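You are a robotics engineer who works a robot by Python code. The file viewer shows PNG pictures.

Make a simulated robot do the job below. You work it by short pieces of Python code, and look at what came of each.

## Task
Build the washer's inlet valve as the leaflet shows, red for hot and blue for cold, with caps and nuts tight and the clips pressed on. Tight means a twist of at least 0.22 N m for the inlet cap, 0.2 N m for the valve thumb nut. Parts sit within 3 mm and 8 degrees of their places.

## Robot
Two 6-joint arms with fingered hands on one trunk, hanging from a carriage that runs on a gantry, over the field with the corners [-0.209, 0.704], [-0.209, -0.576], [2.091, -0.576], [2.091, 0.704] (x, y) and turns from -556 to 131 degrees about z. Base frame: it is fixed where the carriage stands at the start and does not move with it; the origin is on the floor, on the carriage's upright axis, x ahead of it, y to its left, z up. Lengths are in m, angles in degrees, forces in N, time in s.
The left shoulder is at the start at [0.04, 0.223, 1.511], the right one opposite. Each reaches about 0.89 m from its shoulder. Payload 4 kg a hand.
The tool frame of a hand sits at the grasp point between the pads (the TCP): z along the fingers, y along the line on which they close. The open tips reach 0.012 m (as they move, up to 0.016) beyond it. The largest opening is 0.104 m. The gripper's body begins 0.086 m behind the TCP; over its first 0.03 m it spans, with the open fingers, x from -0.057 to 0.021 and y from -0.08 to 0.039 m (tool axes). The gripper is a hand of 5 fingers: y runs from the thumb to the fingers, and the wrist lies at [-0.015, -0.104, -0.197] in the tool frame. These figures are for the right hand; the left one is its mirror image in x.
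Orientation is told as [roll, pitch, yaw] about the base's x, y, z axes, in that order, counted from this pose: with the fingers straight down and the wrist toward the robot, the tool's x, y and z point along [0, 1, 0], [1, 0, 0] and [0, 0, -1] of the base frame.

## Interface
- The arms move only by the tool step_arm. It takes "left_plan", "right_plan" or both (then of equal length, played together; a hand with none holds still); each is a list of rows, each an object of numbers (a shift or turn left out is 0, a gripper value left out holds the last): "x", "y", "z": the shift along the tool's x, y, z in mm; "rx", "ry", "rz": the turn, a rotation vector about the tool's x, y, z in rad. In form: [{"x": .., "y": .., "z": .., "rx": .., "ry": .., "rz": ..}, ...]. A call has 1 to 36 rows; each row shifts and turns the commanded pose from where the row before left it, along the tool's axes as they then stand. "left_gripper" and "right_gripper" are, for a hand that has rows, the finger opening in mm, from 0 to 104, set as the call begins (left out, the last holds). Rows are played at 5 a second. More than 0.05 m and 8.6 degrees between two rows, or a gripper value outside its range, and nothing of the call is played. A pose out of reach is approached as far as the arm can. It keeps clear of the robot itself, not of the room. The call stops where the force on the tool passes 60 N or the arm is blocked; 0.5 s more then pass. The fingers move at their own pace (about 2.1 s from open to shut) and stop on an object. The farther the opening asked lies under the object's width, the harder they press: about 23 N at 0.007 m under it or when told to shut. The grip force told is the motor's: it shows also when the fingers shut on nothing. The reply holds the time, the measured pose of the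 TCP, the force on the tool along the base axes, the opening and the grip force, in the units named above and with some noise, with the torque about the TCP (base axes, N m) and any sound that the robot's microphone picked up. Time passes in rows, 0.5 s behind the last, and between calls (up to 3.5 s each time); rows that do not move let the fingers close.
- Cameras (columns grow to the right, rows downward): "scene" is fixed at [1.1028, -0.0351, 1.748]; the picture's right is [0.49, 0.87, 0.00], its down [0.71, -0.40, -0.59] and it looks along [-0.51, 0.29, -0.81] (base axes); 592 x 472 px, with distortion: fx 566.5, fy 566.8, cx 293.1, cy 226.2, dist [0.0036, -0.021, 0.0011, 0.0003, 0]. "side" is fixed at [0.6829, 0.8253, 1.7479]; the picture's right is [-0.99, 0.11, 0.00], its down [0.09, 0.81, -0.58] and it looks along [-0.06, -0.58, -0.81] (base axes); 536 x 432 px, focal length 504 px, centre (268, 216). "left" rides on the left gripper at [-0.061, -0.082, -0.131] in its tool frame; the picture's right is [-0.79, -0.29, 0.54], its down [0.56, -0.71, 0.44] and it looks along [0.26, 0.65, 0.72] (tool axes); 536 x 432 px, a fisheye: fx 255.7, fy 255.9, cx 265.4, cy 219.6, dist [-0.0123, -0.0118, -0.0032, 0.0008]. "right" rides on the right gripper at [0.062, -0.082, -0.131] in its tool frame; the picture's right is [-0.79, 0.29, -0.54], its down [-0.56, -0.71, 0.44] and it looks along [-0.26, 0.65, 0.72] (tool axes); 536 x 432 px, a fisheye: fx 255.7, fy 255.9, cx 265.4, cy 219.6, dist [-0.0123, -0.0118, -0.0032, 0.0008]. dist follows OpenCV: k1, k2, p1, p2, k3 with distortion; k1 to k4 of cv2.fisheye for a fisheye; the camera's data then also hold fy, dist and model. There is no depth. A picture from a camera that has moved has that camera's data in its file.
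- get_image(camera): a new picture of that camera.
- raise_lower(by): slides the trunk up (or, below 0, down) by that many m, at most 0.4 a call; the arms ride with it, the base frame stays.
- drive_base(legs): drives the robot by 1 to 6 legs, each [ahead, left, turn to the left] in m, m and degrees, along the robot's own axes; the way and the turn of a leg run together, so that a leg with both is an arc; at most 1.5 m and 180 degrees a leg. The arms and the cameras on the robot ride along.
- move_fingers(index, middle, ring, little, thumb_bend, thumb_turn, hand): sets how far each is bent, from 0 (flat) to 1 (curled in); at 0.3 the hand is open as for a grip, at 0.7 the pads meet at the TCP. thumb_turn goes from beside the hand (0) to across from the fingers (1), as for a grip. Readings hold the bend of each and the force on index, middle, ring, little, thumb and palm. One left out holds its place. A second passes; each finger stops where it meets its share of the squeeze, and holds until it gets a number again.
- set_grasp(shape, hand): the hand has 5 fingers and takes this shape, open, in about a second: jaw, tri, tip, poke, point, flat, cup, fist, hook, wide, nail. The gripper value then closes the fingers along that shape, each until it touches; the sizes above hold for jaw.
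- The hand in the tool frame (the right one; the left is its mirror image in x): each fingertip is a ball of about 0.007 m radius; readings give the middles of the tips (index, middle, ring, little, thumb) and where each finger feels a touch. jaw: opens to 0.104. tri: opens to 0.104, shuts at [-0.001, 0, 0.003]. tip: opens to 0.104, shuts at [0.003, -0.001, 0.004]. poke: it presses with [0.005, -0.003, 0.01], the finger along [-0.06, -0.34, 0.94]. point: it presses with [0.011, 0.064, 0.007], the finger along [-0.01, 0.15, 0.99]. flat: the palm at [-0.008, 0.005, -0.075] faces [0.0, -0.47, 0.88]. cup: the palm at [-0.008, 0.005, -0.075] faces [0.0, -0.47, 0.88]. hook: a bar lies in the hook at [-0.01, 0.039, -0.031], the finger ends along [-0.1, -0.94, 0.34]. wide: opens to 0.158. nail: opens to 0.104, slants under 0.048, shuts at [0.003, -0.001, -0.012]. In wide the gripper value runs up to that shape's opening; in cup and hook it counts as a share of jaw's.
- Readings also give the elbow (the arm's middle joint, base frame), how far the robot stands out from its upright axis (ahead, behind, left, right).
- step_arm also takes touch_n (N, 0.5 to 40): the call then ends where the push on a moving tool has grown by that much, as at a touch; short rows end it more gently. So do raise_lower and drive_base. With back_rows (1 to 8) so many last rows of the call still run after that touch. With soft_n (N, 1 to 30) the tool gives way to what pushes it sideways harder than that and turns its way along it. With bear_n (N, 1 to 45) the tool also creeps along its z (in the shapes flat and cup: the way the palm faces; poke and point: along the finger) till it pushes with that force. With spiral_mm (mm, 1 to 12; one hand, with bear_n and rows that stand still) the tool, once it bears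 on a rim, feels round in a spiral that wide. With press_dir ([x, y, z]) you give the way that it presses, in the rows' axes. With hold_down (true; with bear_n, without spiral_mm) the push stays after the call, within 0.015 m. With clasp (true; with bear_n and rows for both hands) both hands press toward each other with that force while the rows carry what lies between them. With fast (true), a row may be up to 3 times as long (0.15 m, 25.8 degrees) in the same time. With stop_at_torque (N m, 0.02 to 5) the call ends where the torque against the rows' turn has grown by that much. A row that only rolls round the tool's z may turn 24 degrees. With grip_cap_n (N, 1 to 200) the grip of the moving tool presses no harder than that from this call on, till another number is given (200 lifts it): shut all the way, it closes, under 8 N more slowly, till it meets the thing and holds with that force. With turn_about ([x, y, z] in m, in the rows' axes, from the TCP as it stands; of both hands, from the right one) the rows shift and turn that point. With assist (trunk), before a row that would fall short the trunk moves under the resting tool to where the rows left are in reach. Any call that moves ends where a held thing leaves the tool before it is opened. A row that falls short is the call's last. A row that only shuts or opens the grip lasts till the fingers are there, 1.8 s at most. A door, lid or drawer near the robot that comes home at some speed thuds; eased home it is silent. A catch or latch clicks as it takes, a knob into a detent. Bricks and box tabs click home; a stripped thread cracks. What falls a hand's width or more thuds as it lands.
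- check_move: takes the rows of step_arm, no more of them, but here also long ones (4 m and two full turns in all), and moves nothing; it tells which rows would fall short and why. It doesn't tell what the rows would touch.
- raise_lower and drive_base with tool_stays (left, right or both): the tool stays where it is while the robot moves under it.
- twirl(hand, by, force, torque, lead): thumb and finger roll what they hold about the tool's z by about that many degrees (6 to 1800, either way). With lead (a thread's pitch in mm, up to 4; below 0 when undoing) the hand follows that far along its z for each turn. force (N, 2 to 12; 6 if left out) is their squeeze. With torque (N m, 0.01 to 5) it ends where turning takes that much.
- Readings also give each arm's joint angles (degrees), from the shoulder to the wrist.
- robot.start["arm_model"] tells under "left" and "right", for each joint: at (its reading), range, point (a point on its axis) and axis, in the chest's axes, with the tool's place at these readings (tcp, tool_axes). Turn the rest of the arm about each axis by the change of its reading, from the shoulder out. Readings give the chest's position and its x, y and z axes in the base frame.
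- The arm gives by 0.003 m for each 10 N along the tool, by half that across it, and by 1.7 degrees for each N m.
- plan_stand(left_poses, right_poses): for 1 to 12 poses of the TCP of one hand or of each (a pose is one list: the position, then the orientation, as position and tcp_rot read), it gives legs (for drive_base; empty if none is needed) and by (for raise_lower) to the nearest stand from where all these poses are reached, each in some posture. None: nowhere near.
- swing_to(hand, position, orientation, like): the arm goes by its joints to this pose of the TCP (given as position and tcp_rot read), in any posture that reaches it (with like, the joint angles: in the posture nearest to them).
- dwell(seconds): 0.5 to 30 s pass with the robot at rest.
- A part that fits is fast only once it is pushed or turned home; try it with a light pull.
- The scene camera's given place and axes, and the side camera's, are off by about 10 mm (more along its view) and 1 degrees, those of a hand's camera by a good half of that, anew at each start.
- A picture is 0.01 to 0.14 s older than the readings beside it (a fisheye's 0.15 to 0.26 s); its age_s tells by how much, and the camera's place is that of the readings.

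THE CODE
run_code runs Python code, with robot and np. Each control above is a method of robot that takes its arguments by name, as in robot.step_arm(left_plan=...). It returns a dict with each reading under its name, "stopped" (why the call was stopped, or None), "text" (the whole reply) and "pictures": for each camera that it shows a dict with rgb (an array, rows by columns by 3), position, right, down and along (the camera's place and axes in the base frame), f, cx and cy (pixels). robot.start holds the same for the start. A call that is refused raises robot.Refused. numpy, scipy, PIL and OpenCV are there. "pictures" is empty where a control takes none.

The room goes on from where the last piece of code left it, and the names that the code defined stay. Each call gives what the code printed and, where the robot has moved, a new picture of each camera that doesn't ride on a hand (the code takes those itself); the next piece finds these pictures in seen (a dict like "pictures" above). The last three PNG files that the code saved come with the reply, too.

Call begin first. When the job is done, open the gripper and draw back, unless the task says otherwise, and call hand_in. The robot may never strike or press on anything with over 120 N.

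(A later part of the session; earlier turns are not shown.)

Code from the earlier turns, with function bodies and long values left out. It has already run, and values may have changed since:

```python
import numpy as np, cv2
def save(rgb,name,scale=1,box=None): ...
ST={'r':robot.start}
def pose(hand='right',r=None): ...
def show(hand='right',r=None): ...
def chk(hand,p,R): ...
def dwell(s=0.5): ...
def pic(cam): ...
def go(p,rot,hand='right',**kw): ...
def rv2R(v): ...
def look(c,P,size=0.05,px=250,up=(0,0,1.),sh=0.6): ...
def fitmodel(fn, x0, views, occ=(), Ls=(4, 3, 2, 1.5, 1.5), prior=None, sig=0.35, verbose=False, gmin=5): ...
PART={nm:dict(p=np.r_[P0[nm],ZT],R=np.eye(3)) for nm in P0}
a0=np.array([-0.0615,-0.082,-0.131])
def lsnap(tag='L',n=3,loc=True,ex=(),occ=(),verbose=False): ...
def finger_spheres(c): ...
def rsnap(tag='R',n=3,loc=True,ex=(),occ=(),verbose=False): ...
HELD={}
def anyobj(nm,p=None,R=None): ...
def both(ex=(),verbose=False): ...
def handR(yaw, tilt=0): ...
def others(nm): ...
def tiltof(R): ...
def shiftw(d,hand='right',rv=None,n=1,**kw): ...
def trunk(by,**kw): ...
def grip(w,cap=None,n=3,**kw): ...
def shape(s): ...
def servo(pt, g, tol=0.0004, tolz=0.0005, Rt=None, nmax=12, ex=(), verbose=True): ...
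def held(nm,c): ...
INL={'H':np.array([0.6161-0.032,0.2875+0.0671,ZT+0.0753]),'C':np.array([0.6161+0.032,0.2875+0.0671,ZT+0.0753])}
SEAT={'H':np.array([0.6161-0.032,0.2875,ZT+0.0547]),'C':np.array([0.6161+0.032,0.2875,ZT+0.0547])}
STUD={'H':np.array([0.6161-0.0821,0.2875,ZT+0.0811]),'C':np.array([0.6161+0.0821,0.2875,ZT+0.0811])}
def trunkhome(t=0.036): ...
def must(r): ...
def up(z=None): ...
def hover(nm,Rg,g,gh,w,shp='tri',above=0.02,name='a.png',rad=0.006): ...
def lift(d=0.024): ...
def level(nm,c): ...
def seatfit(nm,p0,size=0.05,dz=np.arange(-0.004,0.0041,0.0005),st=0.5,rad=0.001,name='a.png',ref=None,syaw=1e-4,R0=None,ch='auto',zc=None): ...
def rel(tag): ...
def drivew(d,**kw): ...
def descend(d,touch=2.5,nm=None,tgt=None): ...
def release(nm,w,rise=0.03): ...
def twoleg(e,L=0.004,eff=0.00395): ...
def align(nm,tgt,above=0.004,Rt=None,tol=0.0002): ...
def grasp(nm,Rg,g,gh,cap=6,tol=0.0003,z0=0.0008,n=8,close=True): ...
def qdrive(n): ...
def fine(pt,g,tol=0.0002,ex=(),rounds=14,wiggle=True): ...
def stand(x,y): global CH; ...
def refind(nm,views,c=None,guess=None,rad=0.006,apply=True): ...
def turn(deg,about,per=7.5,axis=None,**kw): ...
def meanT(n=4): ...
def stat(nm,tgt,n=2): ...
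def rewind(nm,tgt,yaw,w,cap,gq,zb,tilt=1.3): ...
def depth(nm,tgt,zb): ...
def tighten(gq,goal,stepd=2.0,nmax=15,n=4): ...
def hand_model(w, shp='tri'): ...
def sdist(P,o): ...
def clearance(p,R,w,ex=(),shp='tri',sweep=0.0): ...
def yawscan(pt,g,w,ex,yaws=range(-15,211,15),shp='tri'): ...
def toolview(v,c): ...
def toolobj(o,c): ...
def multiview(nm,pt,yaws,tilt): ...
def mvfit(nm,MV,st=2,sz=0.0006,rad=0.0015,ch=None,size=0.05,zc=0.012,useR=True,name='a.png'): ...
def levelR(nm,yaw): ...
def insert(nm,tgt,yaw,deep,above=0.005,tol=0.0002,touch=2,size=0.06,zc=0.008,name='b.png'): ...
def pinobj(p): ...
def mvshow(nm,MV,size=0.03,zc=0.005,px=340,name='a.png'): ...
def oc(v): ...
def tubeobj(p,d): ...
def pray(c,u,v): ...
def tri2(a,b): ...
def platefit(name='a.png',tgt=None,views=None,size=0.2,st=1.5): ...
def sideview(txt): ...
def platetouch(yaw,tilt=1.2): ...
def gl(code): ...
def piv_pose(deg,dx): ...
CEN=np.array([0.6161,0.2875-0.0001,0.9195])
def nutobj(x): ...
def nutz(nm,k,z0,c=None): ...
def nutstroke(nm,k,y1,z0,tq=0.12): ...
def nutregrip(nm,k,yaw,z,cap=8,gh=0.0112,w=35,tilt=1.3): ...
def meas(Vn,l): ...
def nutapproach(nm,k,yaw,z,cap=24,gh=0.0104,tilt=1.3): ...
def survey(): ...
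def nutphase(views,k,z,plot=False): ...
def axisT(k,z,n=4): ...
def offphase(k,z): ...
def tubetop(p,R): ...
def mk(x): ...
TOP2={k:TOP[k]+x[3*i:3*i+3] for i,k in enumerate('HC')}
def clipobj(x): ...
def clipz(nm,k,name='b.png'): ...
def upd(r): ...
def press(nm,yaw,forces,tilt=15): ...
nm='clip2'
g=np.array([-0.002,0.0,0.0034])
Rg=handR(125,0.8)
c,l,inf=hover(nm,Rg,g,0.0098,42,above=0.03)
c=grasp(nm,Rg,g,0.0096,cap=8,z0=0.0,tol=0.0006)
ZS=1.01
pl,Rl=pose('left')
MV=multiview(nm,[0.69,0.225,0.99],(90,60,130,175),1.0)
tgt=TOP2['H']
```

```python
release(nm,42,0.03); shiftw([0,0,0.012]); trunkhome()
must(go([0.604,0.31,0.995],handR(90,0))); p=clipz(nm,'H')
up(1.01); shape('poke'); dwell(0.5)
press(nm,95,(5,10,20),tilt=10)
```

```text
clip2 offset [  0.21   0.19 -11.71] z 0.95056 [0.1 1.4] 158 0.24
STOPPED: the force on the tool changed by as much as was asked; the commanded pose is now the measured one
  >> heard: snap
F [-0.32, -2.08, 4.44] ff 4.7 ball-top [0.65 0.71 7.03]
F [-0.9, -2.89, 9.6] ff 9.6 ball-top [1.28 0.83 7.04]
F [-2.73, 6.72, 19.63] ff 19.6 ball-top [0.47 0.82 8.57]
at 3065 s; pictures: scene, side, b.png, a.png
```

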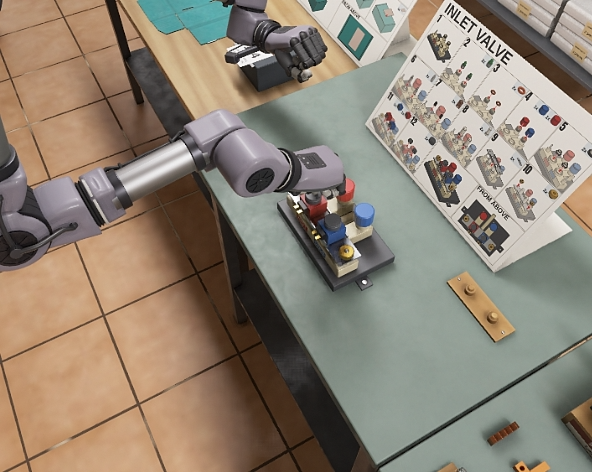

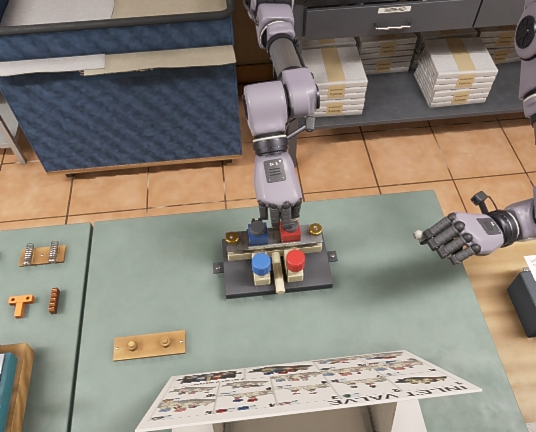

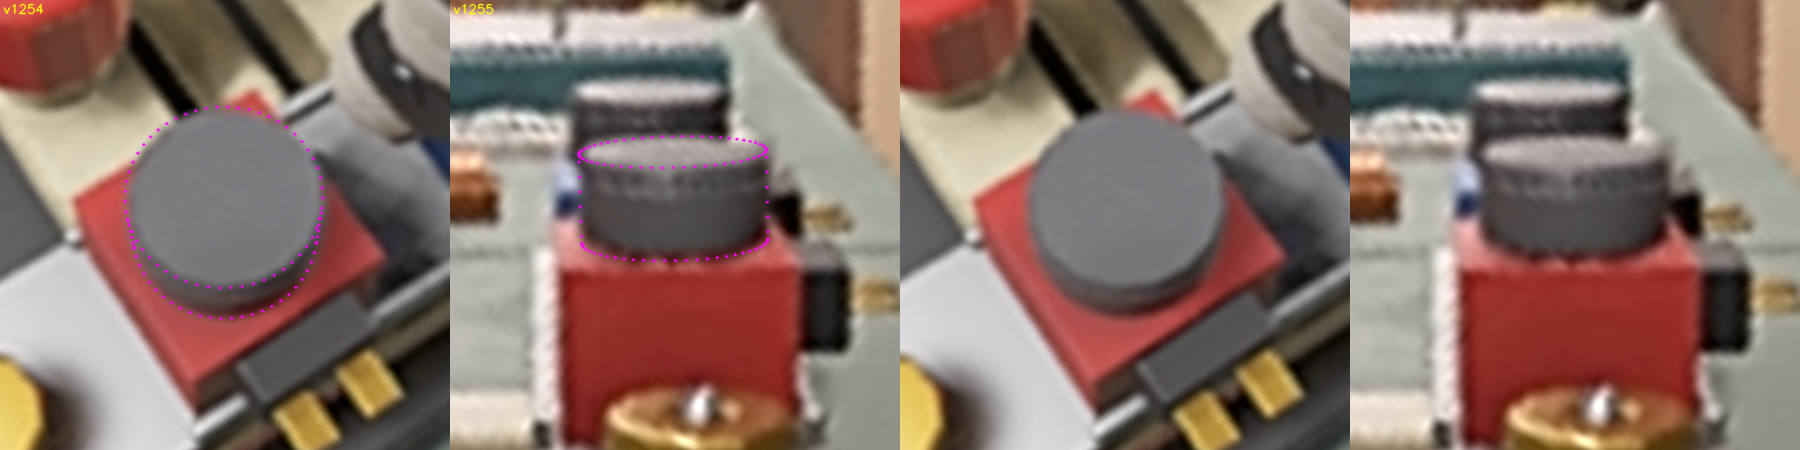

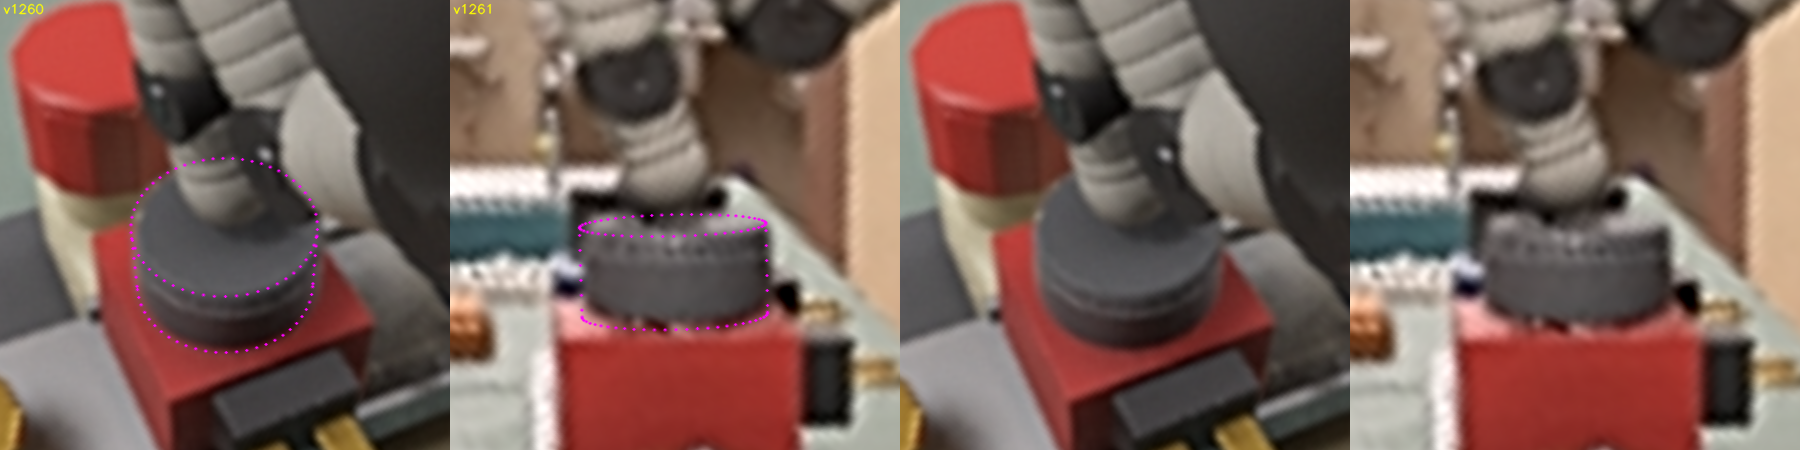

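```python
trunkhome(); up(1.01); must(go([0.604,0.31,1.005],handR(90,0))); shape('tri'); grip(42); p=clipz('clip2','H')
def pulltest(n,k):
    Rg=handR(95,0.8); gg=np.array([-0.002,0.0005,0.0034]); gp=np.r_[TOP2[k][:2],0.951+0.0108]; t=gp-Rg@gg
    must(go([t[0],t[1],1.0],Rg)); must(go(t+[0,0,0.003],Rg,step_=0.012))
    c=servo(gp,gg,tol=0.0007,tolz=0.0008,nmax=4,ex=(n,),verbose=False)
    grip(0,cap=4,n=8); F0=np.array(dwell(1.0)['right_mean force']); z0=rsnap(ex=(n,))['p'][2]; tot=0
    for i in range(6):
        trunk(0.0006); tot+=0.0006; F=np.array(dwell(1.0)['right_mean force'])
        print(n,'up %.1f'%(tot*1000),'F',np.round(F,1),ST['r']['right_finger forces'])
        if F[2]<-1.8: break
    c,l=both(ex=(n,)); im=look(l,gp,0.06,400)[0]
    trunk(-tot); grip(42,n=5); must(shiftw([0,0,0.035])); trunkhome(); return im
ims=[pulltest('clip2','H'),pulltest('clip1','C')]; save(np.hstack(ims),'a.png')
```

```text
clip2 offset [  0.34  -0.3  -11.23] z 0.95104 [-0.5  1.3] 182 0.22
clip2 up 0.6 F [-0.7  2.   0. ] [3.9, 2.2, 0.0, 0.0, 3.7, 0.0]
clip2 up 1.2 F [-0.3  1.4 -0.8] [3.4, 1.9, 0.0, 0.0, 3.6, 0.0]
clip2 up 1.8 F [-0.1  1.  -1. ] [3.2, 2.0, 0.1, 0.1, 3.7, 0.1]
clip2 up 2.4 F [-1.3  2.  -2. ] [4.1, 1.8, 0.0, 0.0, 3.6, 0.1]
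clip1 up 0.6 F [-0.   0.4 -0. ] [1.8, 2.9, 0.0, 0.1, 3.9, 0.0]
clip1 up 1.2 F [ 0.   0.2 -0.2] [1.7, 2.8, 0.0, 0.0, 4.0, 0.0]
clip1 up 1.8 F [-0.1  0.5 -0.3] [1.5, 3.1, 0.0, 0.2, 3.6, 0.0]
clip1 up 2.4 F [ 0.4  0.8 -1.4] [1.7, 3.0, 0.1, 0.0, 3.6, 0.0]
clip1 up 3.0 F [ 0.7  1.  -3.3] [1.4, 2.9, 0.0, 0.1, 3.4, 0.1]
at 3111 s; pictures: scene, side, b.png, a.png
```

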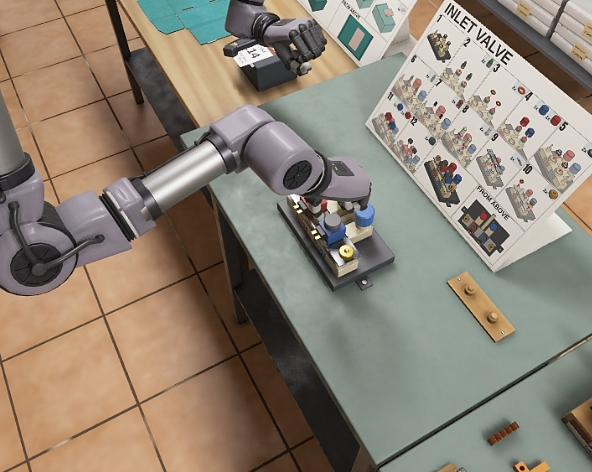

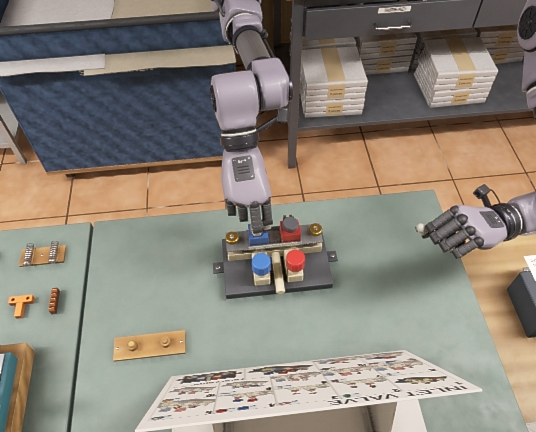

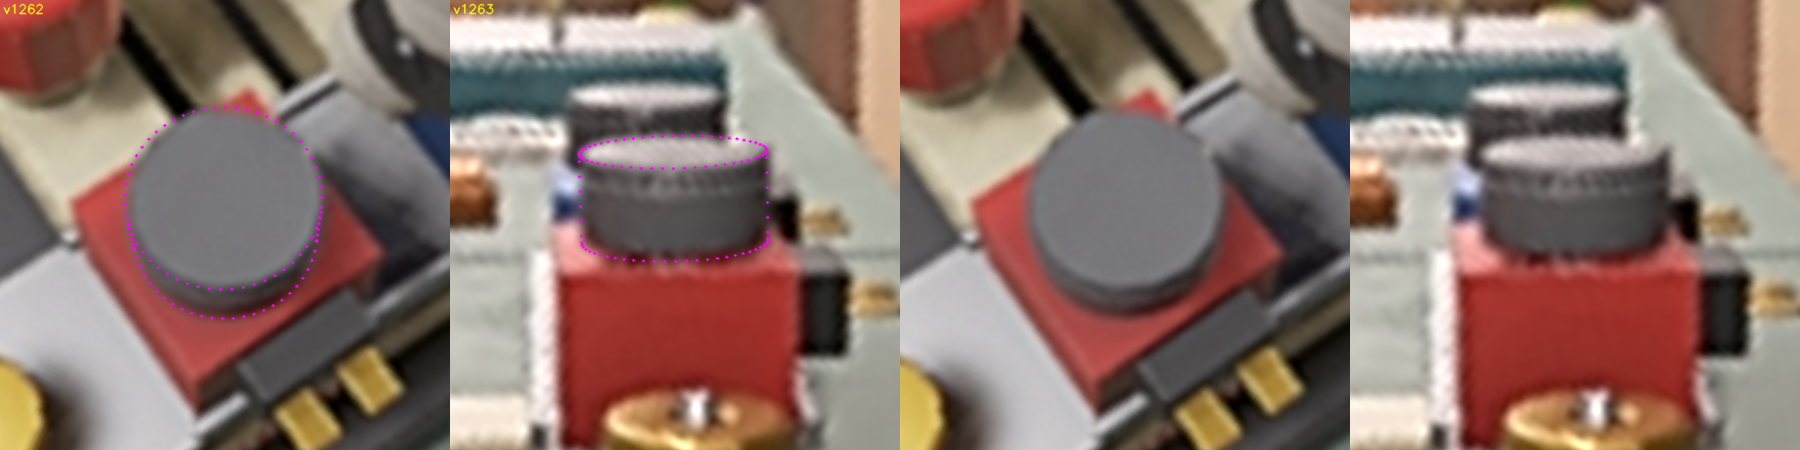

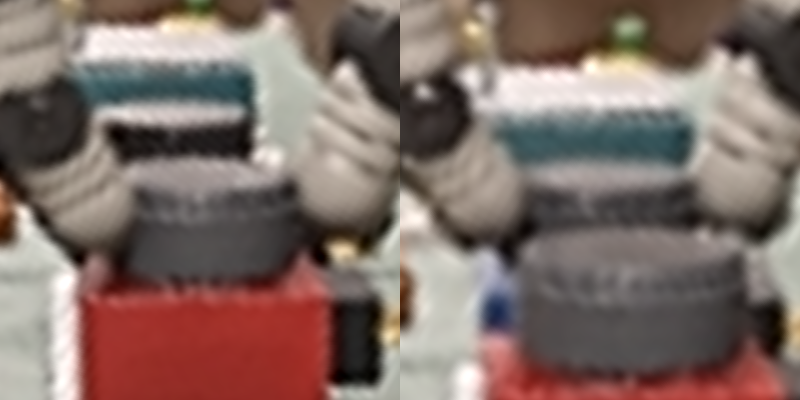

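```python
up(1.0); Vf=[]; exx=('clip1','clip2','coilR','coilB','nut1','nut2','plate','capR','capB')
for (x_,y_,z_,yaw) in ((0.67,0.32,1.0,90),(0.72,0.34,1.0,55),(0.70,0.29,1.0,150),(0.62,0.33,1.0,160),(0.60,0.33,1.0,90),(0.62,0.39,1.0,70),(0.56,0.31,1.0,120)):
    if go([x_,y_,z_],handR(yaw,0)) is not None: Vf.append(rsnap(ex=exx))
nomi={'clip1':np.r_[SEAT['C'][:2],0.951],'clip2':np.r_[SEAT['H'][:2],0.951],'coilB':np.r_[SEAT['C'][:2],0.9226],'coilR':np.r_[SEAT['H'][:2],0.9226],'nut1':np.r_[STUD['C'][:2],0.9225],'nut2':np.r_[STUD['H'][:2],0.9225],'plate':CEN,'capR':PART['capR']['p'].copy(),'capB':PART['capB']['p'].copy()}
for n,q in nomi.items():
    o=anyobj(n); p0_,Ra=o['p'],o['R']
    def mk(x): return [anyobj(n,p0_+x[:3],rv2R(x[3:]/0.02)@Ra)]
    x,inf=fitmodel(lambda x,v:mk(x),np.zeros(6),Vf,lambda v:others(n)+[finger_spheres(v)],(2,1.5,1.2),prior=[0.001]*3+[0.0005,0.0005,0.0005 if n[:4] in('coil','plat') else 1e-7])
    o=mk(x)[0]; print(n,'off mm',np.round((o['p']-q)*1000,1),'tilt',tiltof(o['R']),'yaw %.1f'%np.degrees(np.arctan2(o['R'][1,0],o['R'][0,0])) if n[:4] in('coil','plat') else '',inf['n'])
print('caps vs inlets',np.round((PART['capR']['p']-INL['H'])*1000,1),np.round((PART['capB']['p']-INL['C'])*1000,1))
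must(go([0.62,0.25,1.06],handR(120,0))); must(go([0.63,0.27,1.05],handR(125,25))); c=rsnap(); l=lsnap()
save(np.hstack([look(c,np.array([0.616,0.31,0.925]),0.25,900)[0],look(l,np.array([0.616,0.31,0.925]),0.16,900)[0]]),'a.png')
```

```text
clip1 off mm [ 0.1  0.8 -0.7] tilt [2.  3.1]  504
clip2 off mm [ 0.6 -0.3 -0.6] tilt [-1.4  3.3]  491
coilB off mm [-0.5  0.5 -0.1] tilt [-0.7  0.4] yaw -0.0 614
coilR off mm [ 0.5  0.6 -0.1] tilt [0.2 0.2] yaw 0.7 633
nut1 off mm [-0.  -0.4 -0.3] tilt [1.3 2.6]  505
nut2 off mm [ 0.3 -0.5  0.3] tilt [-0.2  3.4]  496
plate off mm [0.7 0.9 0.2] tilt [ 0.3 -0. ] yaw 0.1 824
capR off mm [ 0.1 -0.2 -1. ] tilt [-0.3  0.1]  653
capB off mm [ 0.1 -0.  -0.9] tilt [-0.2 -0.1]  365
caps vs inlets [  0.    0.  -11.6] [  0.    0.  -11.5]
at 3129 s; pictures: scene, side, a.png
```

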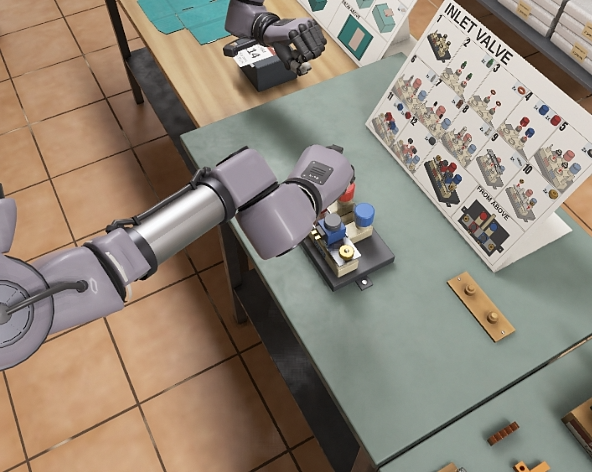

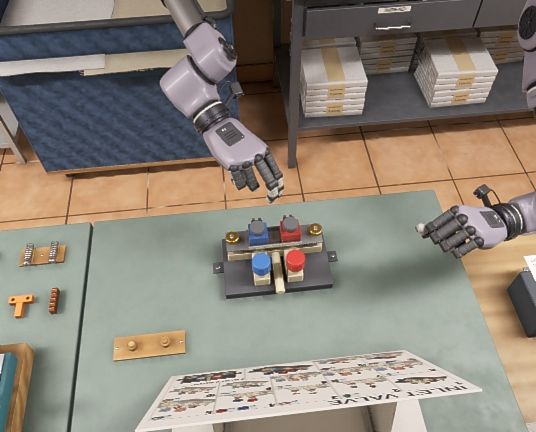

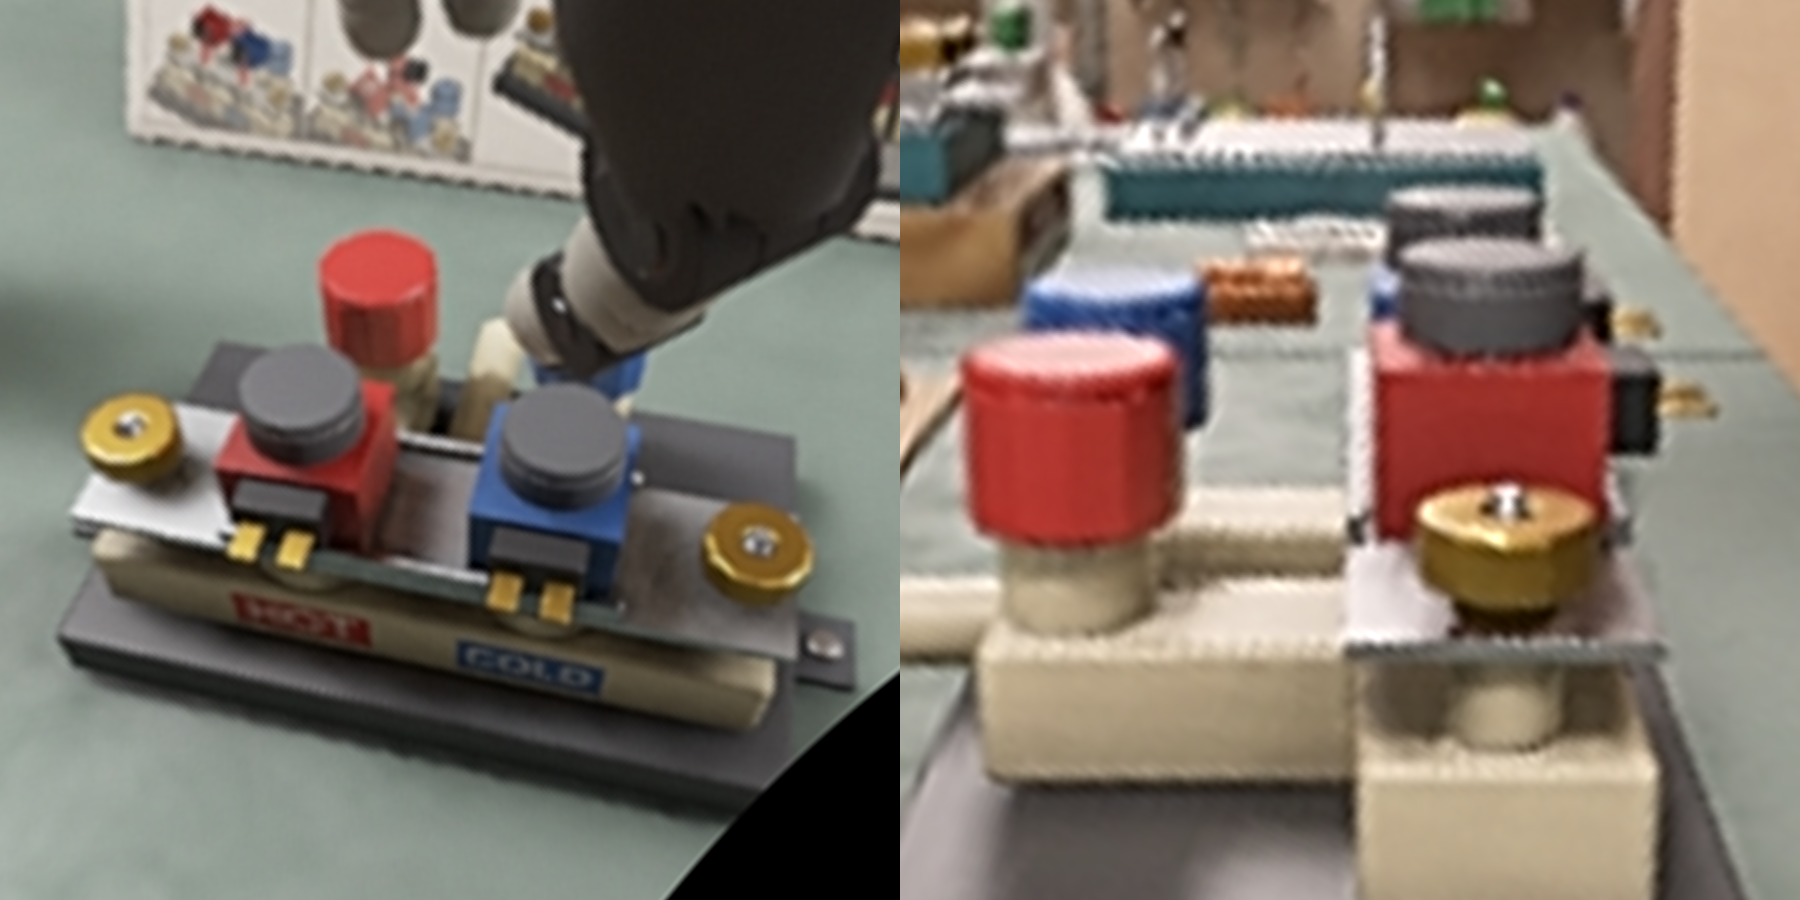

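```python
must(go([0.66,0.20,1.09],handR(110,10)))
pl,Rl=pose('left'); must(go(pl+[-0.02,-0.08,0.07],Rl,hand='left'))
upd(robot.set_grasp(shape='jaw',hand='right')); upd(robot.set_grasp(shape='jaw',hand='left'))
upd(robot.step_arm(right_plan=[dict(x=0)]*4,left_plan=[dict(x=0)]*4,right_gripper=104,left_gripper=104))
trunk(0.03); dwell(2); show(); show('left')
a0=robot.start['pictures']; ims=[]
for cam in ('scene','side'):
    now=np.asarray(pic(cam)['rgb']); ims.append(cv2.resize(np.hstack([np.asarray(a0[cam]['rgb']),now]),(1600,640),interpolation=cv2.INTER_CUBIC))
save(np.vstack(ims),'a.png')
```

```text
SKIP [0.66, 0.2, 1.09] [ -0. -10. 110.] right hand would fall short: row 3 (row 3: the arm can't take that pose from this posture; short by 0.015 m and 4.0 degrees; the last pose is in reach with the trunk moved by -0.55 m; with assist the 
Traceback (most recent call last):
  File "code192", line 1, in <module>
    must(go([0.66,0.20,1.09],handR(110,10)))
    ~~~~^^^^^^^^^^^^^^^^^^^^^^^^^^^^^^^^^^^^
RuntimeError: move failed
at 3129 s; pictures: scene, side
```

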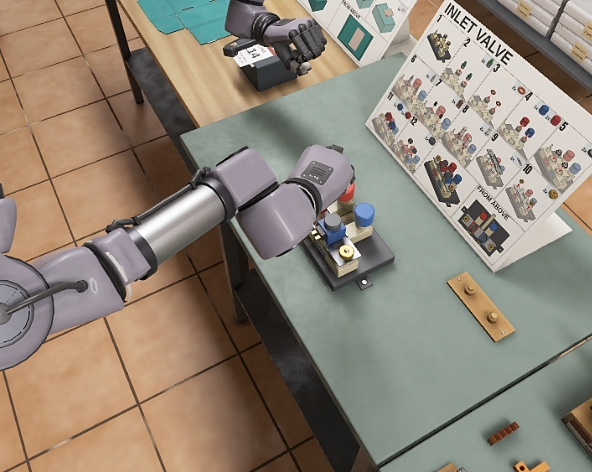

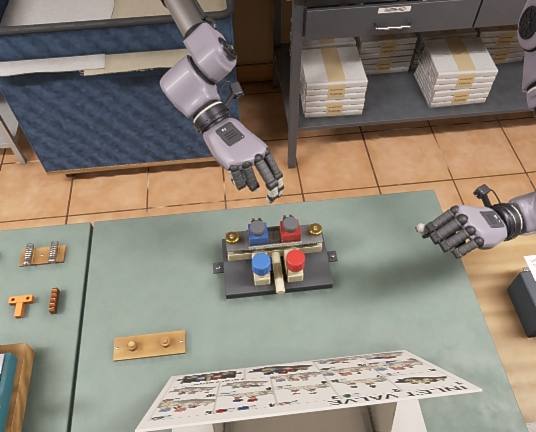

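```python
for q,yw in (([0.78,0.17,1.07],90),([0.78,0.2,1.06],90),([0.74,0.24,1.06],90)):
    if go(q,handR(yw,10)) is not None: break
pl,Rl=pose('left'); go(pl+[-0.02,-0.08,0.06],Rl,hand='left')
trunk(0.03)
upd(robot.set_grasp(shape='jaw',hand='right')); upd(robot.set_grasp(shape='jaw',hand='left'))
upd(robot.step_arm(right_plan=[dict(x=0)]*4,left_plan=[dict(x=0)]*4,right_gripper=104,left_gripper=104))
dwell(2); show(); show('left')
a0=robot.start['pictures']; ims=[]
for cam in ('scene','side'):
    now=np.asarray(pic(cam)['rgb']); ims.append(cv2.resize(np.hstack([np.asarray(a0[cam]['rgb']),now]),(1600,640),interpolation=cv2.INTER_CUBIC))
save(np.vstack(ims),'a.png')
```

```text
SKIP [0.78, 0.17, 1.07] [  0. -10.  90.] right hand would fall short: row 3, 4, 5 (row 3: the arm can't take that pose from this posture; short by 0.032 m and 6.0 degrees; the last pose is in reach with the trunk moved by -0.6 m; with assist
SKIP [0.78, 0.2, 1.06] [  0. -10.  90.] right hand would fall short: row 3, 4, 5 (row 3: the arm can't take that pose from this posture; short by 0.009 m and 2.0 degrees; the last pose is in reach with the trunk moved by -0.6 m; with assist
right p [0.7391, 0.2388, 1.0899] rot [-0.1, -10.0, 89.8] F [0.5, -1.1, -0.2] T [-0.04, 0.0, 0.02] w 0.0978 gf 0.0 ff [0.0, 0.0, 0.0, 0.0, 0.0, 0.0] q [-44.2, 58.6, 0.0, 115.2, -3.5, -25.2, 62.4]
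left p [0.3655, 0.3301, 1.1211] rot [-4.7, -61.6, 19.3] F [-0.1, 0.2, -1.0] T [-0.02, -0.03, -0.02] w 0.0961 gf 0.1 ff [0.1, 0.1, 0.0, 0.0, 0.0, 0.1] q [5.5, -9.7, 0.0, 86.0, 88.9, -74.5, -88.4]
at 3139 s; pictures: scene, side, a.png
```

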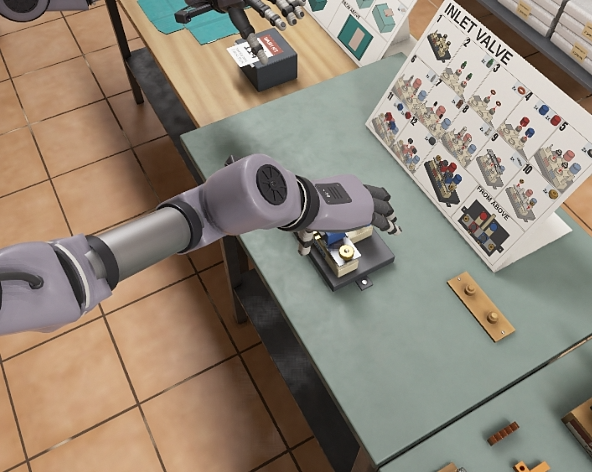

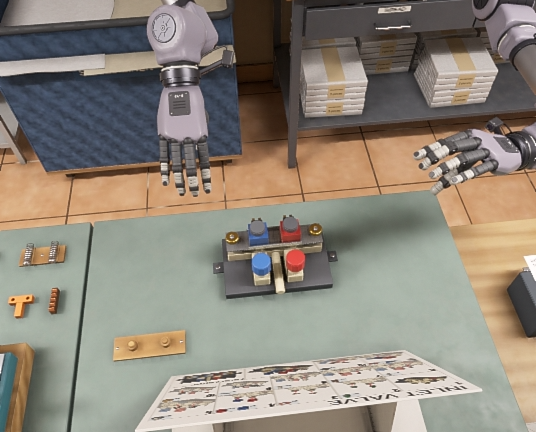

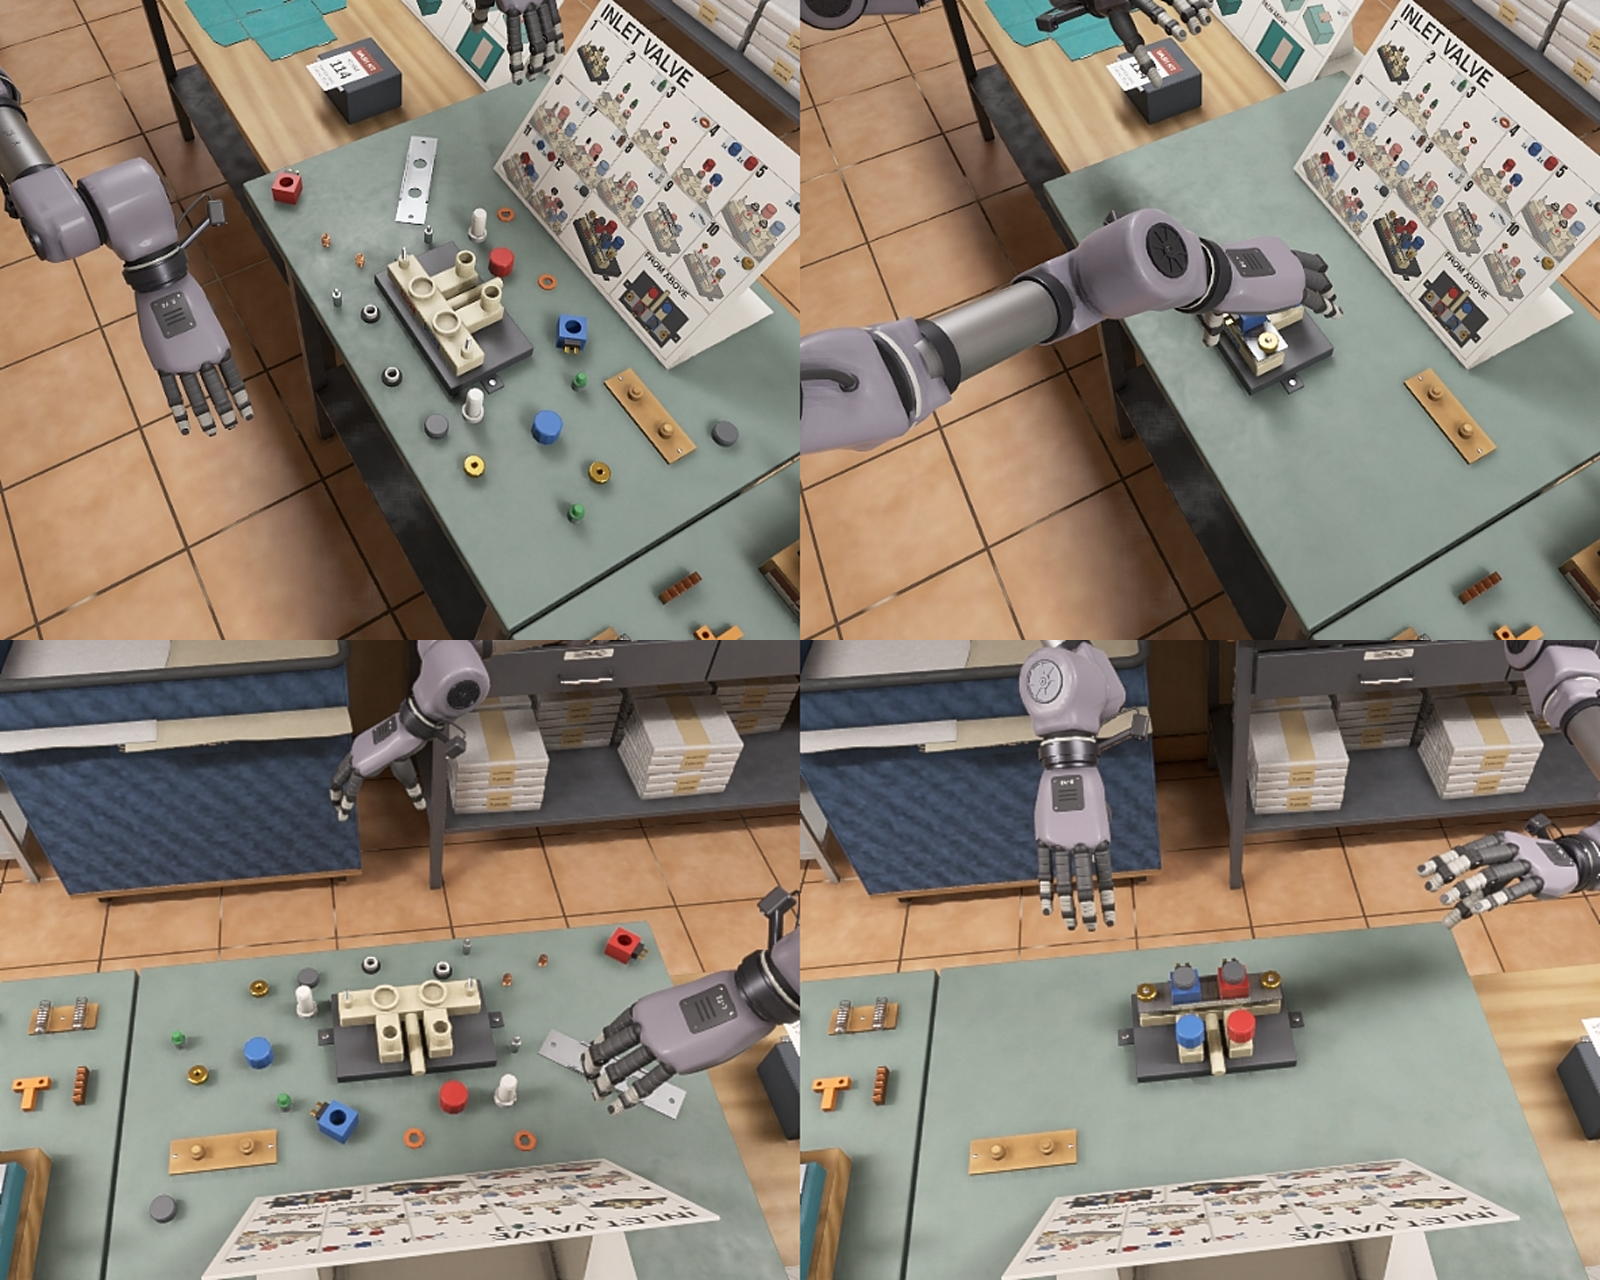

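Request:
hand_in()

```text
Handed in.
```

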